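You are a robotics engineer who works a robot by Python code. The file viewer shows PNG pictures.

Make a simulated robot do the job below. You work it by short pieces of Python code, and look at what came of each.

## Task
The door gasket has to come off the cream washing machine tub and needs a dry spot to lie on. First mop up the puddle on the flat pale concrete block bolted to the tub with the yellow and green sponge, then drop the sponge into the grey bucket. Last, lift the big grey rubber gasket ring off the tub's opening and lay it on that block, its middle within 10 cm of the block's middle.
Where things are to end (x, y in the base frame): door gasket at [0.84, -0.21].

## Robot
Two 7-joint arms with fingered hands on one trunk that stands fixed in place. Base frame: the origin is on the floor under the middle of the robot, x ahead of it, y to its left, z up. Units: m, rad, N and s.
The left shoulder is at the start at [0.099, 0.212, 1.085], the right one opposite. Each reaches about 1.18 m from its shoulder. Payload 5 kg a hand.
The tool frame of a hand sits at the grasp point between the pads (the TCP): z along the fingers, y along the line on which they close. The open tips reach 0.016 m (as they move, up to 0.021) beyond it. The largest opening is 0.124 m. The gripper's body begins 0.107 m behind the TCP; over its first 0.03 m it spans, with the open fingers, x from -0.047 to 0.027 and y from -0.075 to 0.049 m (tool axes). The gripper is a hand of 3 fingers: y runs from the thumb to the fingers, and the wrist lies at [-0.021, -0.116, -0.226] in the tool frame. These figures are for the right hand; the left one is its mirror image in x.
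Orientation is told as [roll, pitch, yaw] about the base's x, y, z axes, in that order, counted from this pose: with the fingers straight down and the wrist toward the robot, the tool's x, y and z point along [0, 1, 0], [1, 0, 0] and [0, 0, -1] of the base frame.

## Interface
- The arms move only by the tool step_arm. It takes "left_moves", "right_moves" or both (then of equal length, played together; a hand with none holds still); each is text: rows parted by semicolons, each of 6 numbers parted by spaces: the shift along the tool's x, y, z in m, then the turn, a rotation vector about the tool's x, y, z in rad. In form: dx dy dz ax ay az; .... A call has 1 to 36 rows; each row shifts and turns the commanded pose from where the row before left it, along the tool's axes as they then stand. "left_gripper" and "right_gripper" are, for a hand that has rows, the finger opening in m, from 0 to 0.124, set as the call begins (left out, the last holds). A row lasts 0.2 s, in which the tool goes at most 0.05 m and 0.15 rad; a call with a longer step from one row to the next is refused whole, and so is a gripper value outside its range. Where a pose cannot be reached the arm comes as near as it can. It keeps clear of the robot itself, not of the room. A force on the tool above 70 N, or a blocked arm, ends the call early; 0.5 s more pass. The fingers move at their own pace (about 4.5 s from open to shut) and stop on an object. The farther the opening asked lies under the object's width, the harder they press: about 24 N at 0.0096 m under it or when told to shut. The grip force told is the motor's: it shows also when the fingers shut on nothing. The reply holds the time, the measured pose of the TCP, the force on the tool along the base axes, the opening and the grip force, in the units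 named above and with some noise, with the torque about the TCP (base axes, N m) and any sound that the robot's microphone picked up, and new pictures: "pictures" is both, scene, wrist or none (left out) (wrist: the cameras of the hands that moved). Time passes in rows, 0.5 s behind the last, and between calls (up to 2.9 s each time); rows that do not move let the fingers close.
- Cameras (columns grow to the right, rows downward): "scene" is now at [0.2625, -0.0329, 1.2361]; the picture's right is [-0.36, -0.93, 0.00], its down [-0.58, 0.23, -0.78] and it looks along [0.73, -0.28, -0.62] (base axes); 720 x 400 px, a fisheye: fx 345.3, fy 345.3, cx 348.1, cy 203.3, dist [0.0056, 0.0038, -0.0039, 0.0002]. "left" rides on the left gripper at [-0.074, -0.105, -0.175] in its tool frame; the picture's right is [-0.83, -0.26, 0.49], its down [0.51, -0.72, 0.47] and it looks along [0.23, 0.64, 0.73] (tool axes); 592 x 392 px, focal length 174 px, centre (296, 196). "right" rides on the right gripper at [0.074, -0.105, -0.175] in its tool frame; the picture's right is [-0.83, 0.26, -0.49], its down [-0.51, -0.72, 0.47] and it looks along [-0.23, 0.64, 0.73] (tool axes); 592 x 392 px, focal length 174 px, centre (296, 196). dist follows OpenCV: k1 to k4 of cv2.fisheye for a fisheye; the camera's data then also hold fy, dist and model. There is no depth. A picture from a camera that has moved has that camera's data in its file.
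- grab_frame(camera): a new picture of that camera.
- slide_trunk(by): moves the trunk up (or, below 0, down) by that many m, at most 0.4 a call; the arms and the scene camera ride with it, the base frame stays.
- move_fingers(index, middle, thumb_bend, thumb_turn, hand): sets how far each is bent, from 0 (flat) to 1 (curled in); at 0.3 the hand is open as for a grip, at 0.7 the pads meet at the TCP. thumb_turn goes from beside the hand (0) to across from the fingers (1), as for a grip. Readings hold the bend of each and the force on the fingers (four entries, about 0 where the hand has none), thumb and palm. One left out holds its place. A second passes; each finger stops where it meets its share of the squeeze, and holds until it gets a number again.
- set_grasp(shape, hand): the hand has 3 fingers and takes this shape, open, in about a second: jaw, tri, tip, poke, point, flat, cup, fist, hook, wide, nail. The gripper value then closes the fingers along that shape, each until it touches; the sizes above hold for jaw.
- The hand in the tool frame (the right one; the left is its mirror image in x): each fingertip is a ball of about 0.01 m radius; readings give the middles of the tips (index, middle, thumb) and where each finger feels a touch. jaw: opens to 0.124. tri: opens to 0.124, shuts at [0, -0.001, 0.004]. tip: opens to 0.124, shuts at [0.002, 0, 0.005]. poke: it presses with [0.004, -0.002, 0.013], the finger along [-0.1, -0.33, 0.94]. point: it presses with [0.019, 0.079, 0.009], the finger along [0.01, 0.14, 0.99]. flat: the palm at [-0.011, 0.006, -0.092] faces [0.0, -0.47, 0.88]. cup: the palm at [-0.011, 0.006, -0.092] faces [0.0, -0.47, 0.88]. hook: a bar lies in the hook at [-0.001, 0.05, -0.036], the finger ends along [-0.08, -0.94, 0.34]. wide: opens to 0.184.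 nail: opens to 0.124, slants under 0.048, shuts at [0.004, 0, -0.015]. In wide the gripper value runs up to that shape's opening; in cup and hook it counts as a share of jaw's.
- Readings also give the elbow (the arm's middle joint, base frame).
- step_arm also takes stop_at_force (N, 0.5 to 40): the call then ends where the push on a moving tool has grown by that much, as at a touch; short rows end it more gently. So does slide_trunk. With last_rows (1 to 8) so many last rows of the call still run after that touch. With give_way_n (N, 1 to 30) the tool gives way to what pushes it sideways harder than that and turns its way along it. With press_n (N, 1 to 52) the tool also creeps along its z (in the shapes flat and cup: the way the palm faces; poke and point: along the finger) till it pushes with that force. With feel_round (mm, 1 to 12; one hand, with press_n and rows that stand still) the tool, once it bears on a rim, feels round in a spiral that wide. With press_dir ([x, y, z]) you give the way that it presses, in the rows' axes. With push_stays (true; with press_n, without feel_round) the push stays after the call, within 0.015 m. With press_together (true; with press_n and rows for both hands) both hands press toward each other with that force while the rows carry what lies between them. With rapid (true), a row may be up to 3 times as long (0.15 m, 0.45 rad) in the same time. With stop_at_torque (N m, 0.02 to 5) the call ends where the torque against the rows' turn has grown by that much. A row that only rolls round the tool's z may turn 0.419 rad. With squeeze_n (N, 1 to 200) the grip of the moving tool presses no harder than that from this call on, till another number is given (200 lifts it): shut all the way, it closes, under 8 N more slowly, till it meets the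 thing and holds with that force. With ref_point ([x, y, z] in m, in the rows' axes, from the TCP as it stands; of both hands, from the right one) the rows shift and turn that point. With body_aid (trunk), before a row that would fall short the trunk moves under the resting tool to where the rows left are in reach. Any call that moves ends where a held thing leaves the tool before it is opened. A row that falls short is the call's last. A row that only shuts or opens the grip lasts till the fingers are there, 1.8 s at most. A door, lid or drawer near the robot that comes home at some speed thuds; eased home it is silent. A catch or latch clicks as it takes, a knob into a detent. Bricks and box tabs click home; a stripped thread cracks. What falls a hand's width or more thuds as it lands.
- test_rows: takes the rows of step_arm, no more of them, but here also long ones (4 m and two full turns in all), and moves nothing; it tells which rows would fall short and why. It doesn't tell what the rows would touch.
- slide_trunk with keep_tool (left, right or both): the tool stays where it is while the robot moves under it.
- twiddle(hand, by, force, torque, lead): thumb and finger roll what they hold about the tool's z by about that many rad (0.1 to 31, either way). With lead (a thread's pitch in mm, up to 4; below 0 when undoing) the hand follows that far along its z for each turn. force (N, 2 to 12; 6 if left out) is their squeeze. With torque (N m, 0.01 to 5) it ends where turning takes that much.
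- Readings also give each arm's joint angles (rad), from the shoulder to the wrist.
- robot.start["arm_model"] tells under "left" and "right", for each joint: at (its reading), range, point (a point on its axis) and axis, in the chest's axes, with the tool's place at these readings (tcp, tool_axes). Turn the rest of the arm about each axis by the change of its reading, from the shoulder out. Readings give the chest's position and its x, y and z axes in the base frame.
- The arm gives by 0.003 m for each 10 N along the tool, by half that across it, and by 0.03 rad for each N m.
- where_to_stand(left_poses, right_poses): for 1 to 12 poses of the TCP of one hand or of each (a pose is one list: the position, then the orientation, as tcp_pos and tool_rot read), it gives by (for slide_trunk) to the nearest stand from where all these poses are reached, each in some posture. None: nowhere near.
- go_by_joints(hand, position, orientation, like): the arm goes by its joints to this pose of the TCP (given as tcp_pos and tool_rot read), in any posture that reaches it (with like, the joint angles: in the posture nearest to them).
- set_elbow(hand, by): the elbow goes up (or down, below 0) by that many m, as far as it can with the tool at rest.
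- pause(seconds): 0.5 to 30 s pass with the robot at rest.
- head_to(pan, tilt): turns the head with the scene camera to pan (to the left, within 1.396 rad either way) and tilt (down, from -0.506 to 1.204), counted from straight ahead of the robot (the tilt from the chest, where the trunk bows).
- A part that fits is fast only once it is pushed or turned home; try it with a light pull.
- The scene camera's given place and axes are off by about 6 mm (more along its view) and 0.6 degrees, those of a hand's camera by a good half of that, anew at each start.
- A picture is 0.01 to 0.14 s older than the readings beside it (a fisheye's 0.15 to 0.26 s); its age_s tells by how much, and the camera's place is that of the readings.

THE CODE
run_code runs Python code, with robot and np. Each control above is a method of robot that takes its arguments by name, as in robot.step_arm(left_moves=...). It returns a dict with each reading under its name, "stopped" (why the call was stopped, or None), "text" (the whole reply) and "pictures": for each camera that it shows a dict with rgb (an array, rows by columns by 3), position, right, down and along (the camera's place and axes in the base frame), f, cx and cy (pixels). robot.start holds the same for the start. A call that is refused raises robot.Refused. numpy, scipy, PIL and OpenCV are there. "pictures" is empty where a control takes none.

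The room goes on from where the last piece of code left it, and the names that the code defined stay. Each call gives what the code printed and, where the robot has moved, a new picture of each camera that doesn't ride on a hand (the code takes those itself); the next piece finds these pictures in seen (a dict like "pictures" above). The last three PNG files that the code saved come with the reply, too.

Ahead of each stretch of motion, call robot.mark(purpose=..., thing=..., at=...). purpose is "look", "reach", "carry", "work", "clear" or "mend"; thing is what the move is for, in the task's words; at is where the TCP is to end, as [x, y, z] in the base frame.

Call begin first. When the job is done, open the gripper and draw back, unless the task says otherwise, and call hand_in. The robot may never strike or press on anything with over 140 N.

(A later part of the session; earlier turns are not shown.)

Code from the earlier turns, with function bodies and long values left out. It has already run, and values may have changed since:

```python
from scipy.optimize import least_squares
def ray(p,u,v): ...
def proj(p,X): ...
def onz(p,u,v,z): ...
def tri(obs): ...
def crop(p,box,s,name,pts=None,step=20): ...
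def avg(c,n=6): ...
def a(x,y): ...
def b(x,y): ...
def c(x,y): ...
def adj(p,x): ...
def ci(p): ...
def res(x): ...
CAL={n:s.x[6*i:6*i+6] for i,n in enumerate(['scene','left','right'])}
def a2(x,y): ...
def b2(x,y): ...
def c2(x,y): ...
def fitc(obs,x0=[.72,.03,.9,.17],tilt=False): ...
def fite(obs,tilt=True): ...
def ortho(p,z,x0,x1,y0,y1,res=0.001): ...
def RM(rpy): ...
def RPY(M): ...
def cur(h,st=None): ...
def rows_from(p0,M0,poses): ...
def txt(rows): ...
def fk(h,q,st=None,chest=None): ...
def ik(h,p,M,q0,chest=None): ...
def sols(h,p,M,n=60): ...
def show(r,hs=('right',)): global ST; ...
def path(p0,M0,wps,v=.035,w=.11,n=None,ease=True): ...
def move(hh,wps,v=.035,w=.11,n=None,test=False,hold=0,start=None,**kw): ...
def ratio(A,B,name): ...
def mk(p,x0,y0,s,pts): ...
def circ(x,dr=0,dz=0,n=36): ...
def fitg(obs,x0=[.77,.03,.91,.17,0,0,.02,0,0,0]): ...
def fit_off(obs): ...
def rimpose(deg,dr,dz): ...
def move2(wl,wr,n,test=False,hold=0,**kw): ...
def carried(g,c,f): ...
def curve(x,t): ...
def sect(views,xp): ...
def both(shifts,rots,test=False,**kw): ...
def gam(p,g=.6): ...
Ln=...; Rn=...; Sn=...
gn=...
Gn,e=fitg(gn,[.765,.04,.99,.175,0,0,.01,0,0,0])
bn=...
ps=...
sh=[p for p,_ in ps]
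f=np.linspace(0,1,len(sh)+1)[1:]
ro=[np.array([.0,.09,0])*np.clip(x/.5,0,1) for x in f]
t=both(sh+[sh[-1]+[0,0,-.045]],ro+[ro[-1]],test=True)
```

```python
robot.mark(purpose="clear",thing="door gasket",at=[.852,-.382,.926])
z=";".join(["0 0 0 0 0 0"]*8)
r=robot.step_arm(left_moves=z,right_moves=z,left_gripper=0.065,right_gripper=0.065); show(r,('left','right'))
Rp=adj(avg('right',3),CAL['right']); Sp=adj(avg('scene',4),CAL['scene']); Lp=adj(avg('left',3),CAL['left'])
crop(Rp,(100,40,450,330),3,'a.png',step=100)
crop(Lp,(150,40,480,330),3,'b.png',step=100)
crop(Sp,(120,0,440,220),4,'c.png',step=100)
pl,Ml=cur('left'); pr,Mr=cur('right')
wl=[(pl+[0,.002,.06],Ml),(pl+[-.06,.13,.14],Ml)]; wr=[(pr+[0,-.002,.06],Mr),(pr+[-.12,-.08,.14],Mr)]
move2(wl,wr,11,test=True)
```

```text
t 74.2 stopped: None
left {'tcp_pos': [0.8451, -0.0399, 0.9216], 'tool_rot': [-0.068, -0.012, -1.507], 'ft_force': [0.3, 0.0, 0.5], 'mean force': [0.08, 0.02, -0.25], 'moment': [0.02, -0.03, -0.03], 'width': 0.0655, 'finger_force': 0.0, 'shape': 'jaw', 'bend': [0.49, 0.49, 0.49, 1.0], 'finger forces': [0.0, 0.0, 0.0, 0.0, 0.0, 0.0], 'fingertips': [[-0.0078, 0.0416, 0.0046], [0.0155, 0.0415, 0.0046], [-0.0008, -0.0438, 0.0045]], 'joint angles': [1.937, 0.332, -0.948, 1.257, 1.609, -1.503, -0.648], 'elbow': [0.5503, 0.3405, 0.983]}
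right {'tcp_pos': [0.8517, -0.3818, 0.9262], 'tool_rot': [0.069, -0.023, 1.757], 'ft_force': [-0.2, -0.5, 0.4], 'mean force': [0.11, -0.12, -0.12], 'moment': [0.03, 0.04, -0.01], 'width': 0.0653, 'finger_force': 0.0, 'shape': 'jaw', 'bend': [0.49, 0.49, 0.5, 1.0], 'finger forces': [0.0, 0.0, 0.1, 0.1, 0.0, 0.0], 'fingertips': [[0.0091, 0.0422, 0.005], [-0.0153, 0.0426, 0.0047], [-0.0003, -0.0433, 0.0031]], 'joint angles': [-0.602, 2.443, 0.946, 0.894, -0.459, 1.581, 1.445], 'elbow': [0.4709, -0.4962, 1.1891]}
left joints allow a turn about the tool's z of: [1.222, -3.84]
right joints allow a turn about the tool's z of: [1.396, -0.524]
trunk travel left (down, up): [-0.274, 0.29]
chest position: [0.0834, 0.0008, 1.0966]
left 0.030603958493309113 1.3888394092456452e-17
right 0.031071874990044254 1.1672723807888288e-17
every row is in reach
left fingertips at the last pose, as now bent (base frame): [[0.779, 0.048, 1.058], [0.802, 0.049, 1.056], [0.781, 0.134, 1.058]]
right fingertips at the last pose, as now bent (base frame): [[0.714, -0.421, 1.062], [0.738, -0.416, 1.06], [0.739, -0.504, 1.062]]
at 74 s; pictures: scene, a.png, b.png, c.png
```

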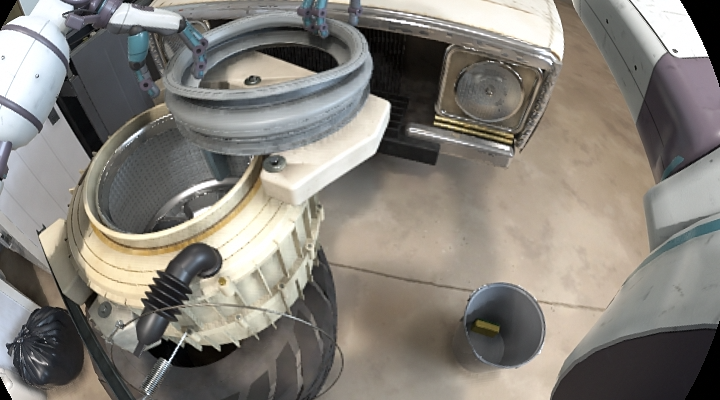

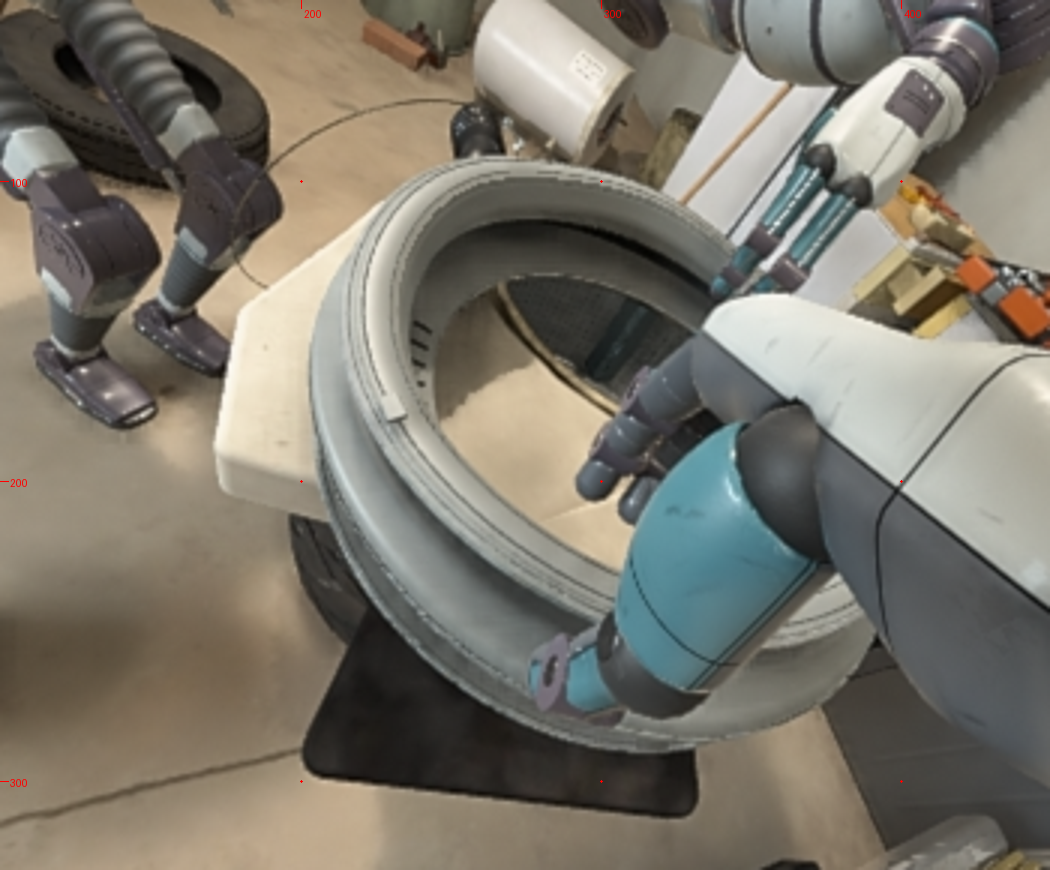

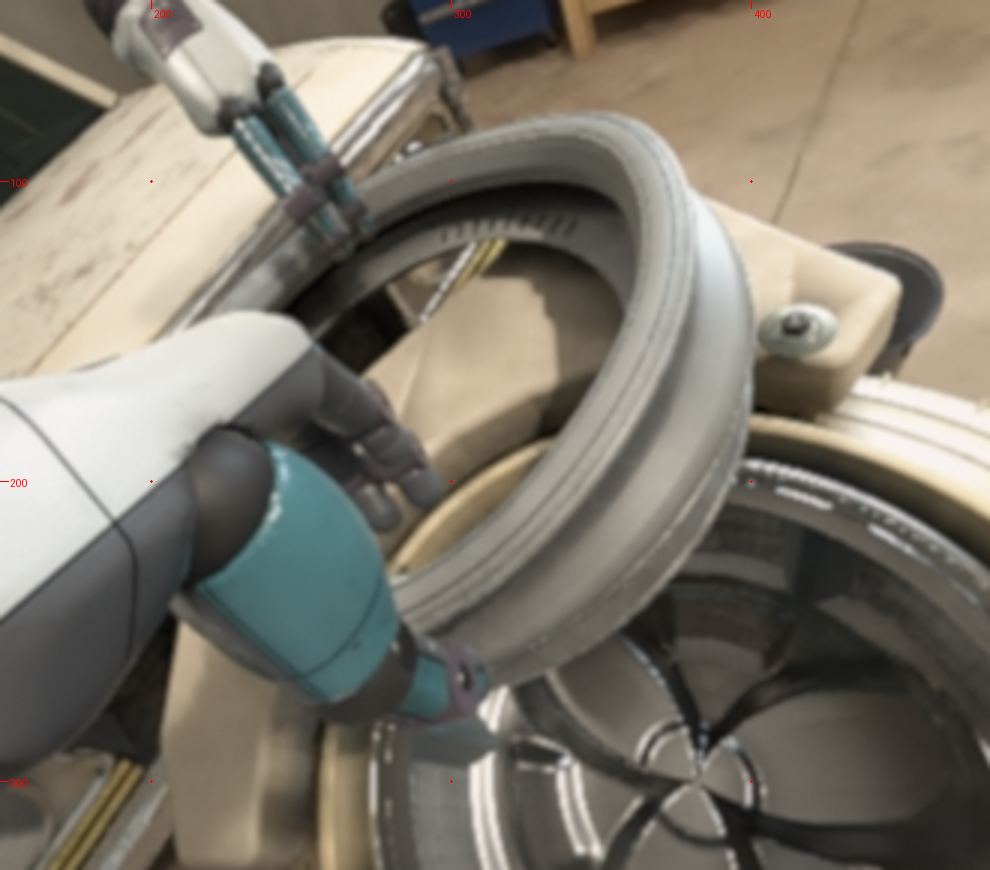

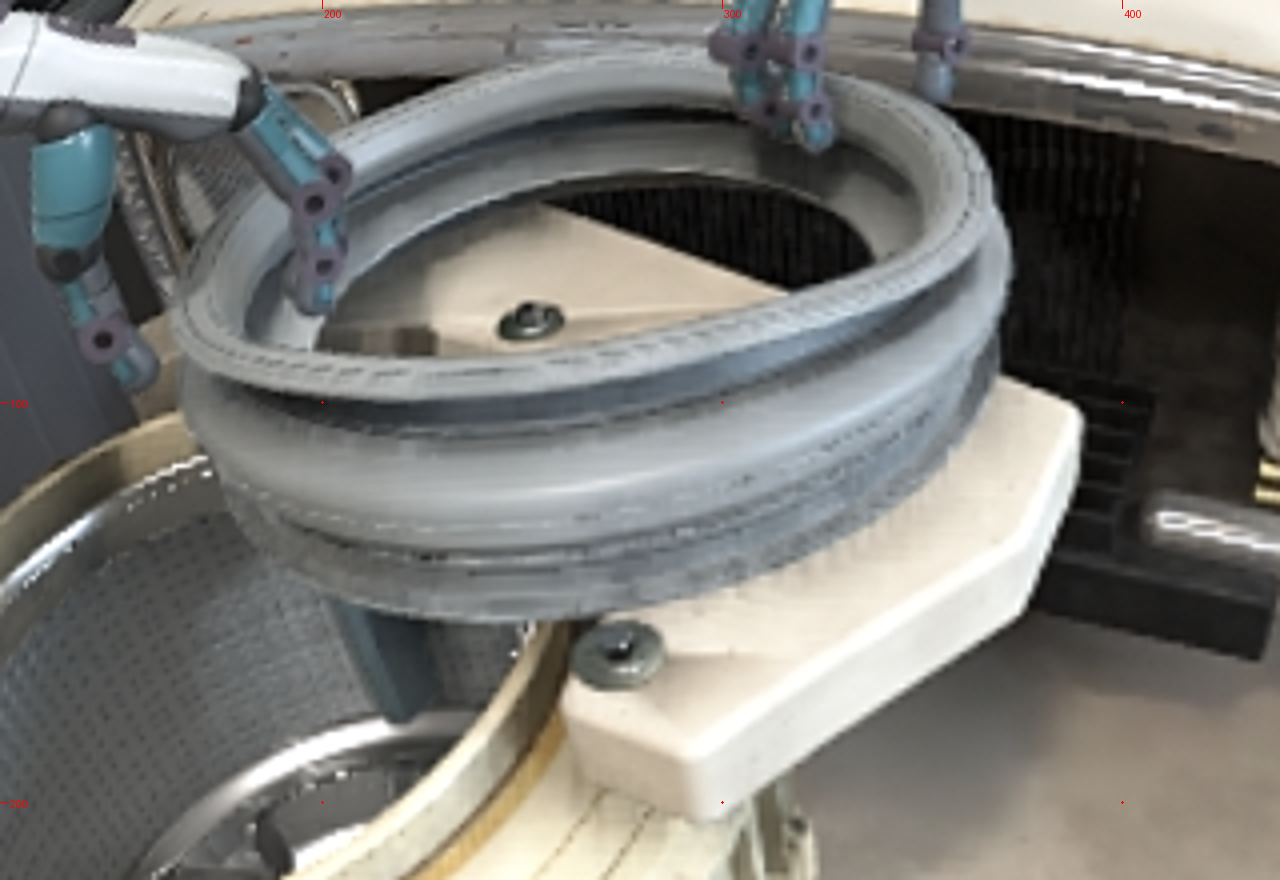

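```python
robot.mark(purpose="clear",thing="door gasket",at=wr[-1][0].round(3).tolist())
r=move2(wl,wr,11,left_gripper=.1,right_gripper=.1)
Rq=adj(avg('right',3),CAL['right']); Sq=adj(avg('scene',4),CAL['scene']); Lq=adj(avg('left',3),CAL['left'])
t=np.linspace(0,2*np.pi,48,endpoint=False)
C=np.c_[.84+.177*np.cos(t),-.21+.177*np.sin(t),np.full(48,.935)]
crop(Rq,(0,0,592,392),2,'a.png',step=100,pts=proj(Rq,C))
crop(Lq,(0,0,592,392),2,'b.png',step=100,pts=proj(Lq,C))
crop(Sq,(0,0,720,400),2,'c.png',step=100,pts=proj(Sq,C))
Q=np.array([onz(*o,.836) for o in mk(Sp,120,0,4,[(280,570),(400,612),(520,623),(700,595),(850,535),(960,450)])+mk(Rp,100,40,3,[(370,607),(450,682),(560,737),(680,752)])])
s=least_squares(lambda x:np.hypot(Q[:,0]-x[0],Q[:,1]-x[1])-x[2],[.84,-.21,.2]); print('bottom circle',s.x.round(3),s.fun.round(3))
```

```text
t 76.9 stopped: None
left {'tcp_pos': [0.7832, 0.0898, 1.0618], 'tool_rot': [-0.064, -0.011, -1.507], 'ft_force': [0.8, 0.8, 0.3], 'moment': [0.02, 0.0, 0.01], 'width': 0.1007, 'finger_force': 0.0, 'shape': 'jaw', 'bend': [0.38, 0.38, 0.38, 0.99], 'finger forces': [0.0, 0.0, 0.0, 0.0, 0.0, 0.1], 'fingertips': [[-0.0094, 0.0603, 0.0049], [0.0154, 0.0605, 0.0051], [0.0004, -0.0611, 0.0037]], 'joint angles': [2.025, 0.538, -0.812, 1.442, 1.763, -1.7, -0.548], 'elbow': [0.5214, 0.4362, 1.0331]}
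right {'tcp_pos': [0.7319, -0.4614, 1.0647], 'tool_rot': [0.064, -0.022, 1.758], 'ft_force': [0.4, 0.9, 0.1], 'moment': [0.0, -0.02, -0.02], 'width': 0.099, 'finger_force': 0.0, 'shape': 'jaw', 'bend': [0.38, 0.38, 0.39, 0.98], 'finger forces': [0.1, 0.0, 0.1, 0.0, 0.0, 0.0], 'fingertips': [[0.0089, 0.0596, 0.0046], [-0.0147, 0.0599, 0.0061], [0.0003, -0.0608, 0.0028]], 'joint angles': [-0.264, 2.187, 0.881, 1.182, -0.522, 1.707, 1.571], 'elbow': [0.344, -0.5865, 1.2566]}
left joints allow a turn about the tool's z of: [1.571, -4.014]
right joints allow a turn about the tool's z of: [1.571, -0.873]
trunk travel left (down, up): [-0.274, 0.29]
chest position: [0.0836, 0.0008, 1.0961]
bottom circle [ 0.847 -0.214  0.203] [ 0.002 -0.001  0.    -0.001 -0.002 -0.001  0.005  0.001 -0.002 -0.002]
at 77 s; pictures: scene, a.png, b.png, c.png
```

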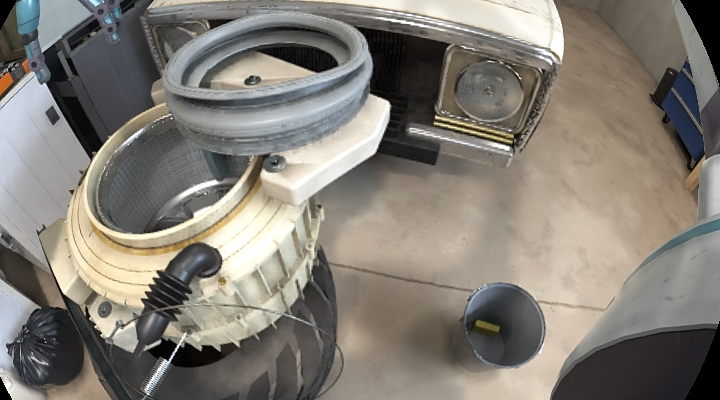

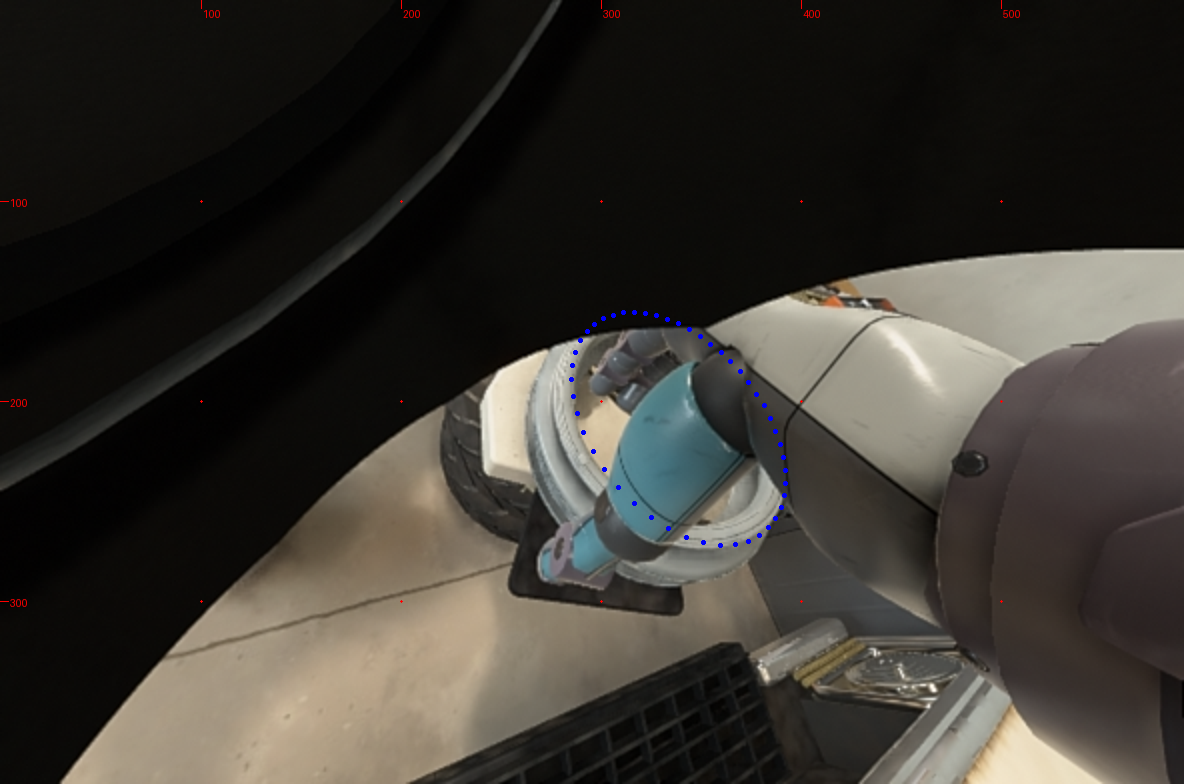

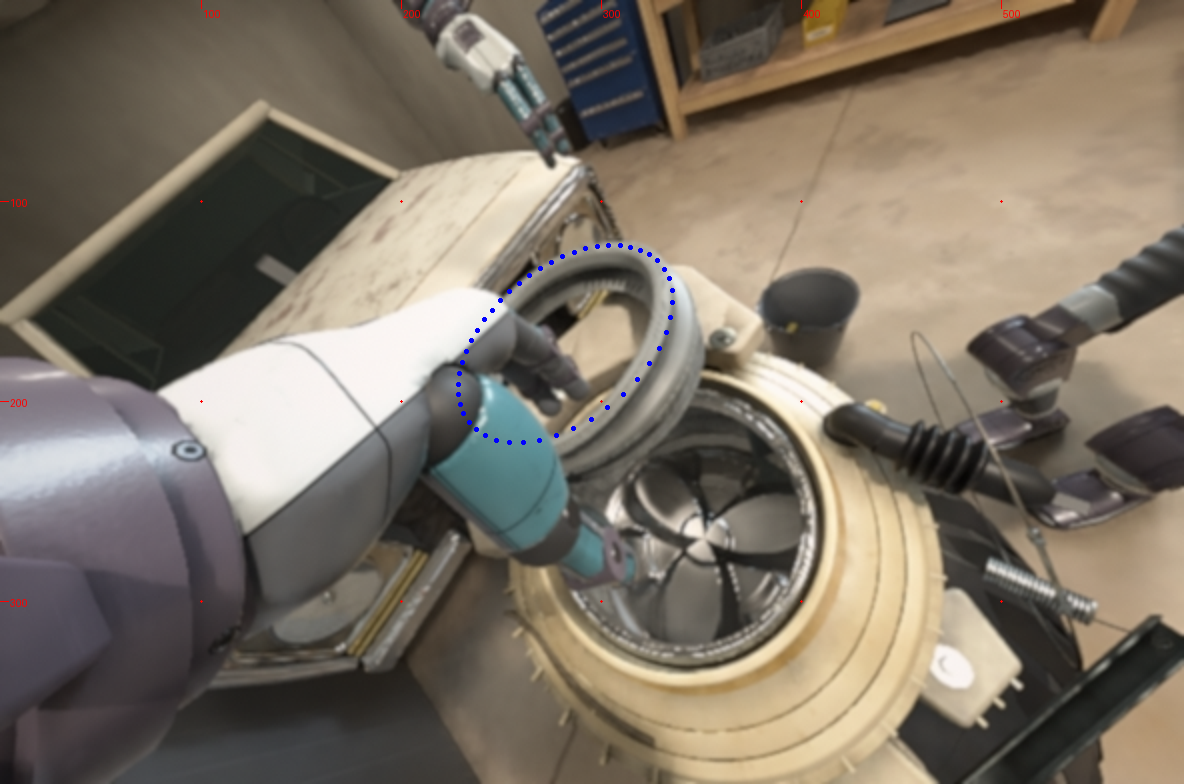

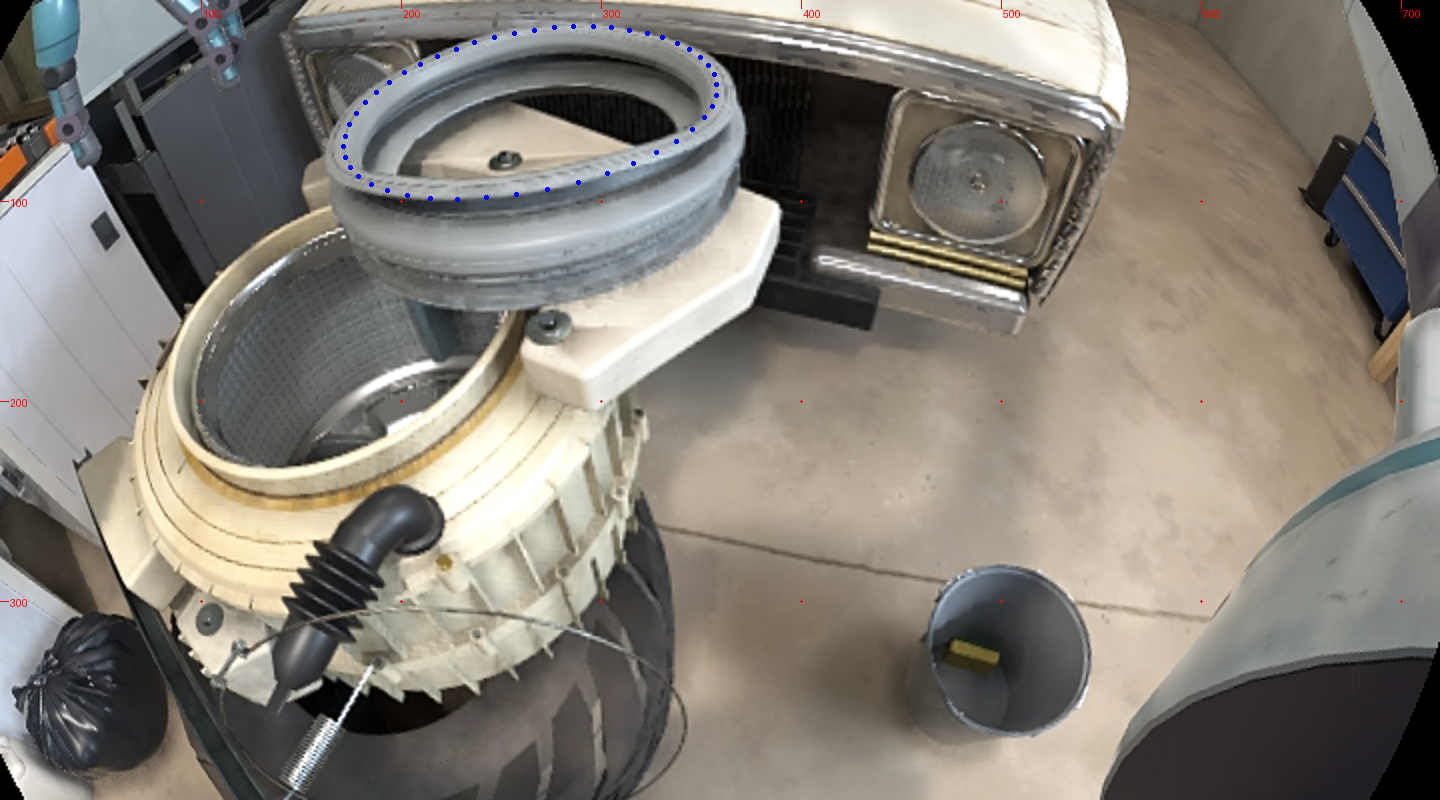

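Request:
hand_in()

```text
Handed in.
```

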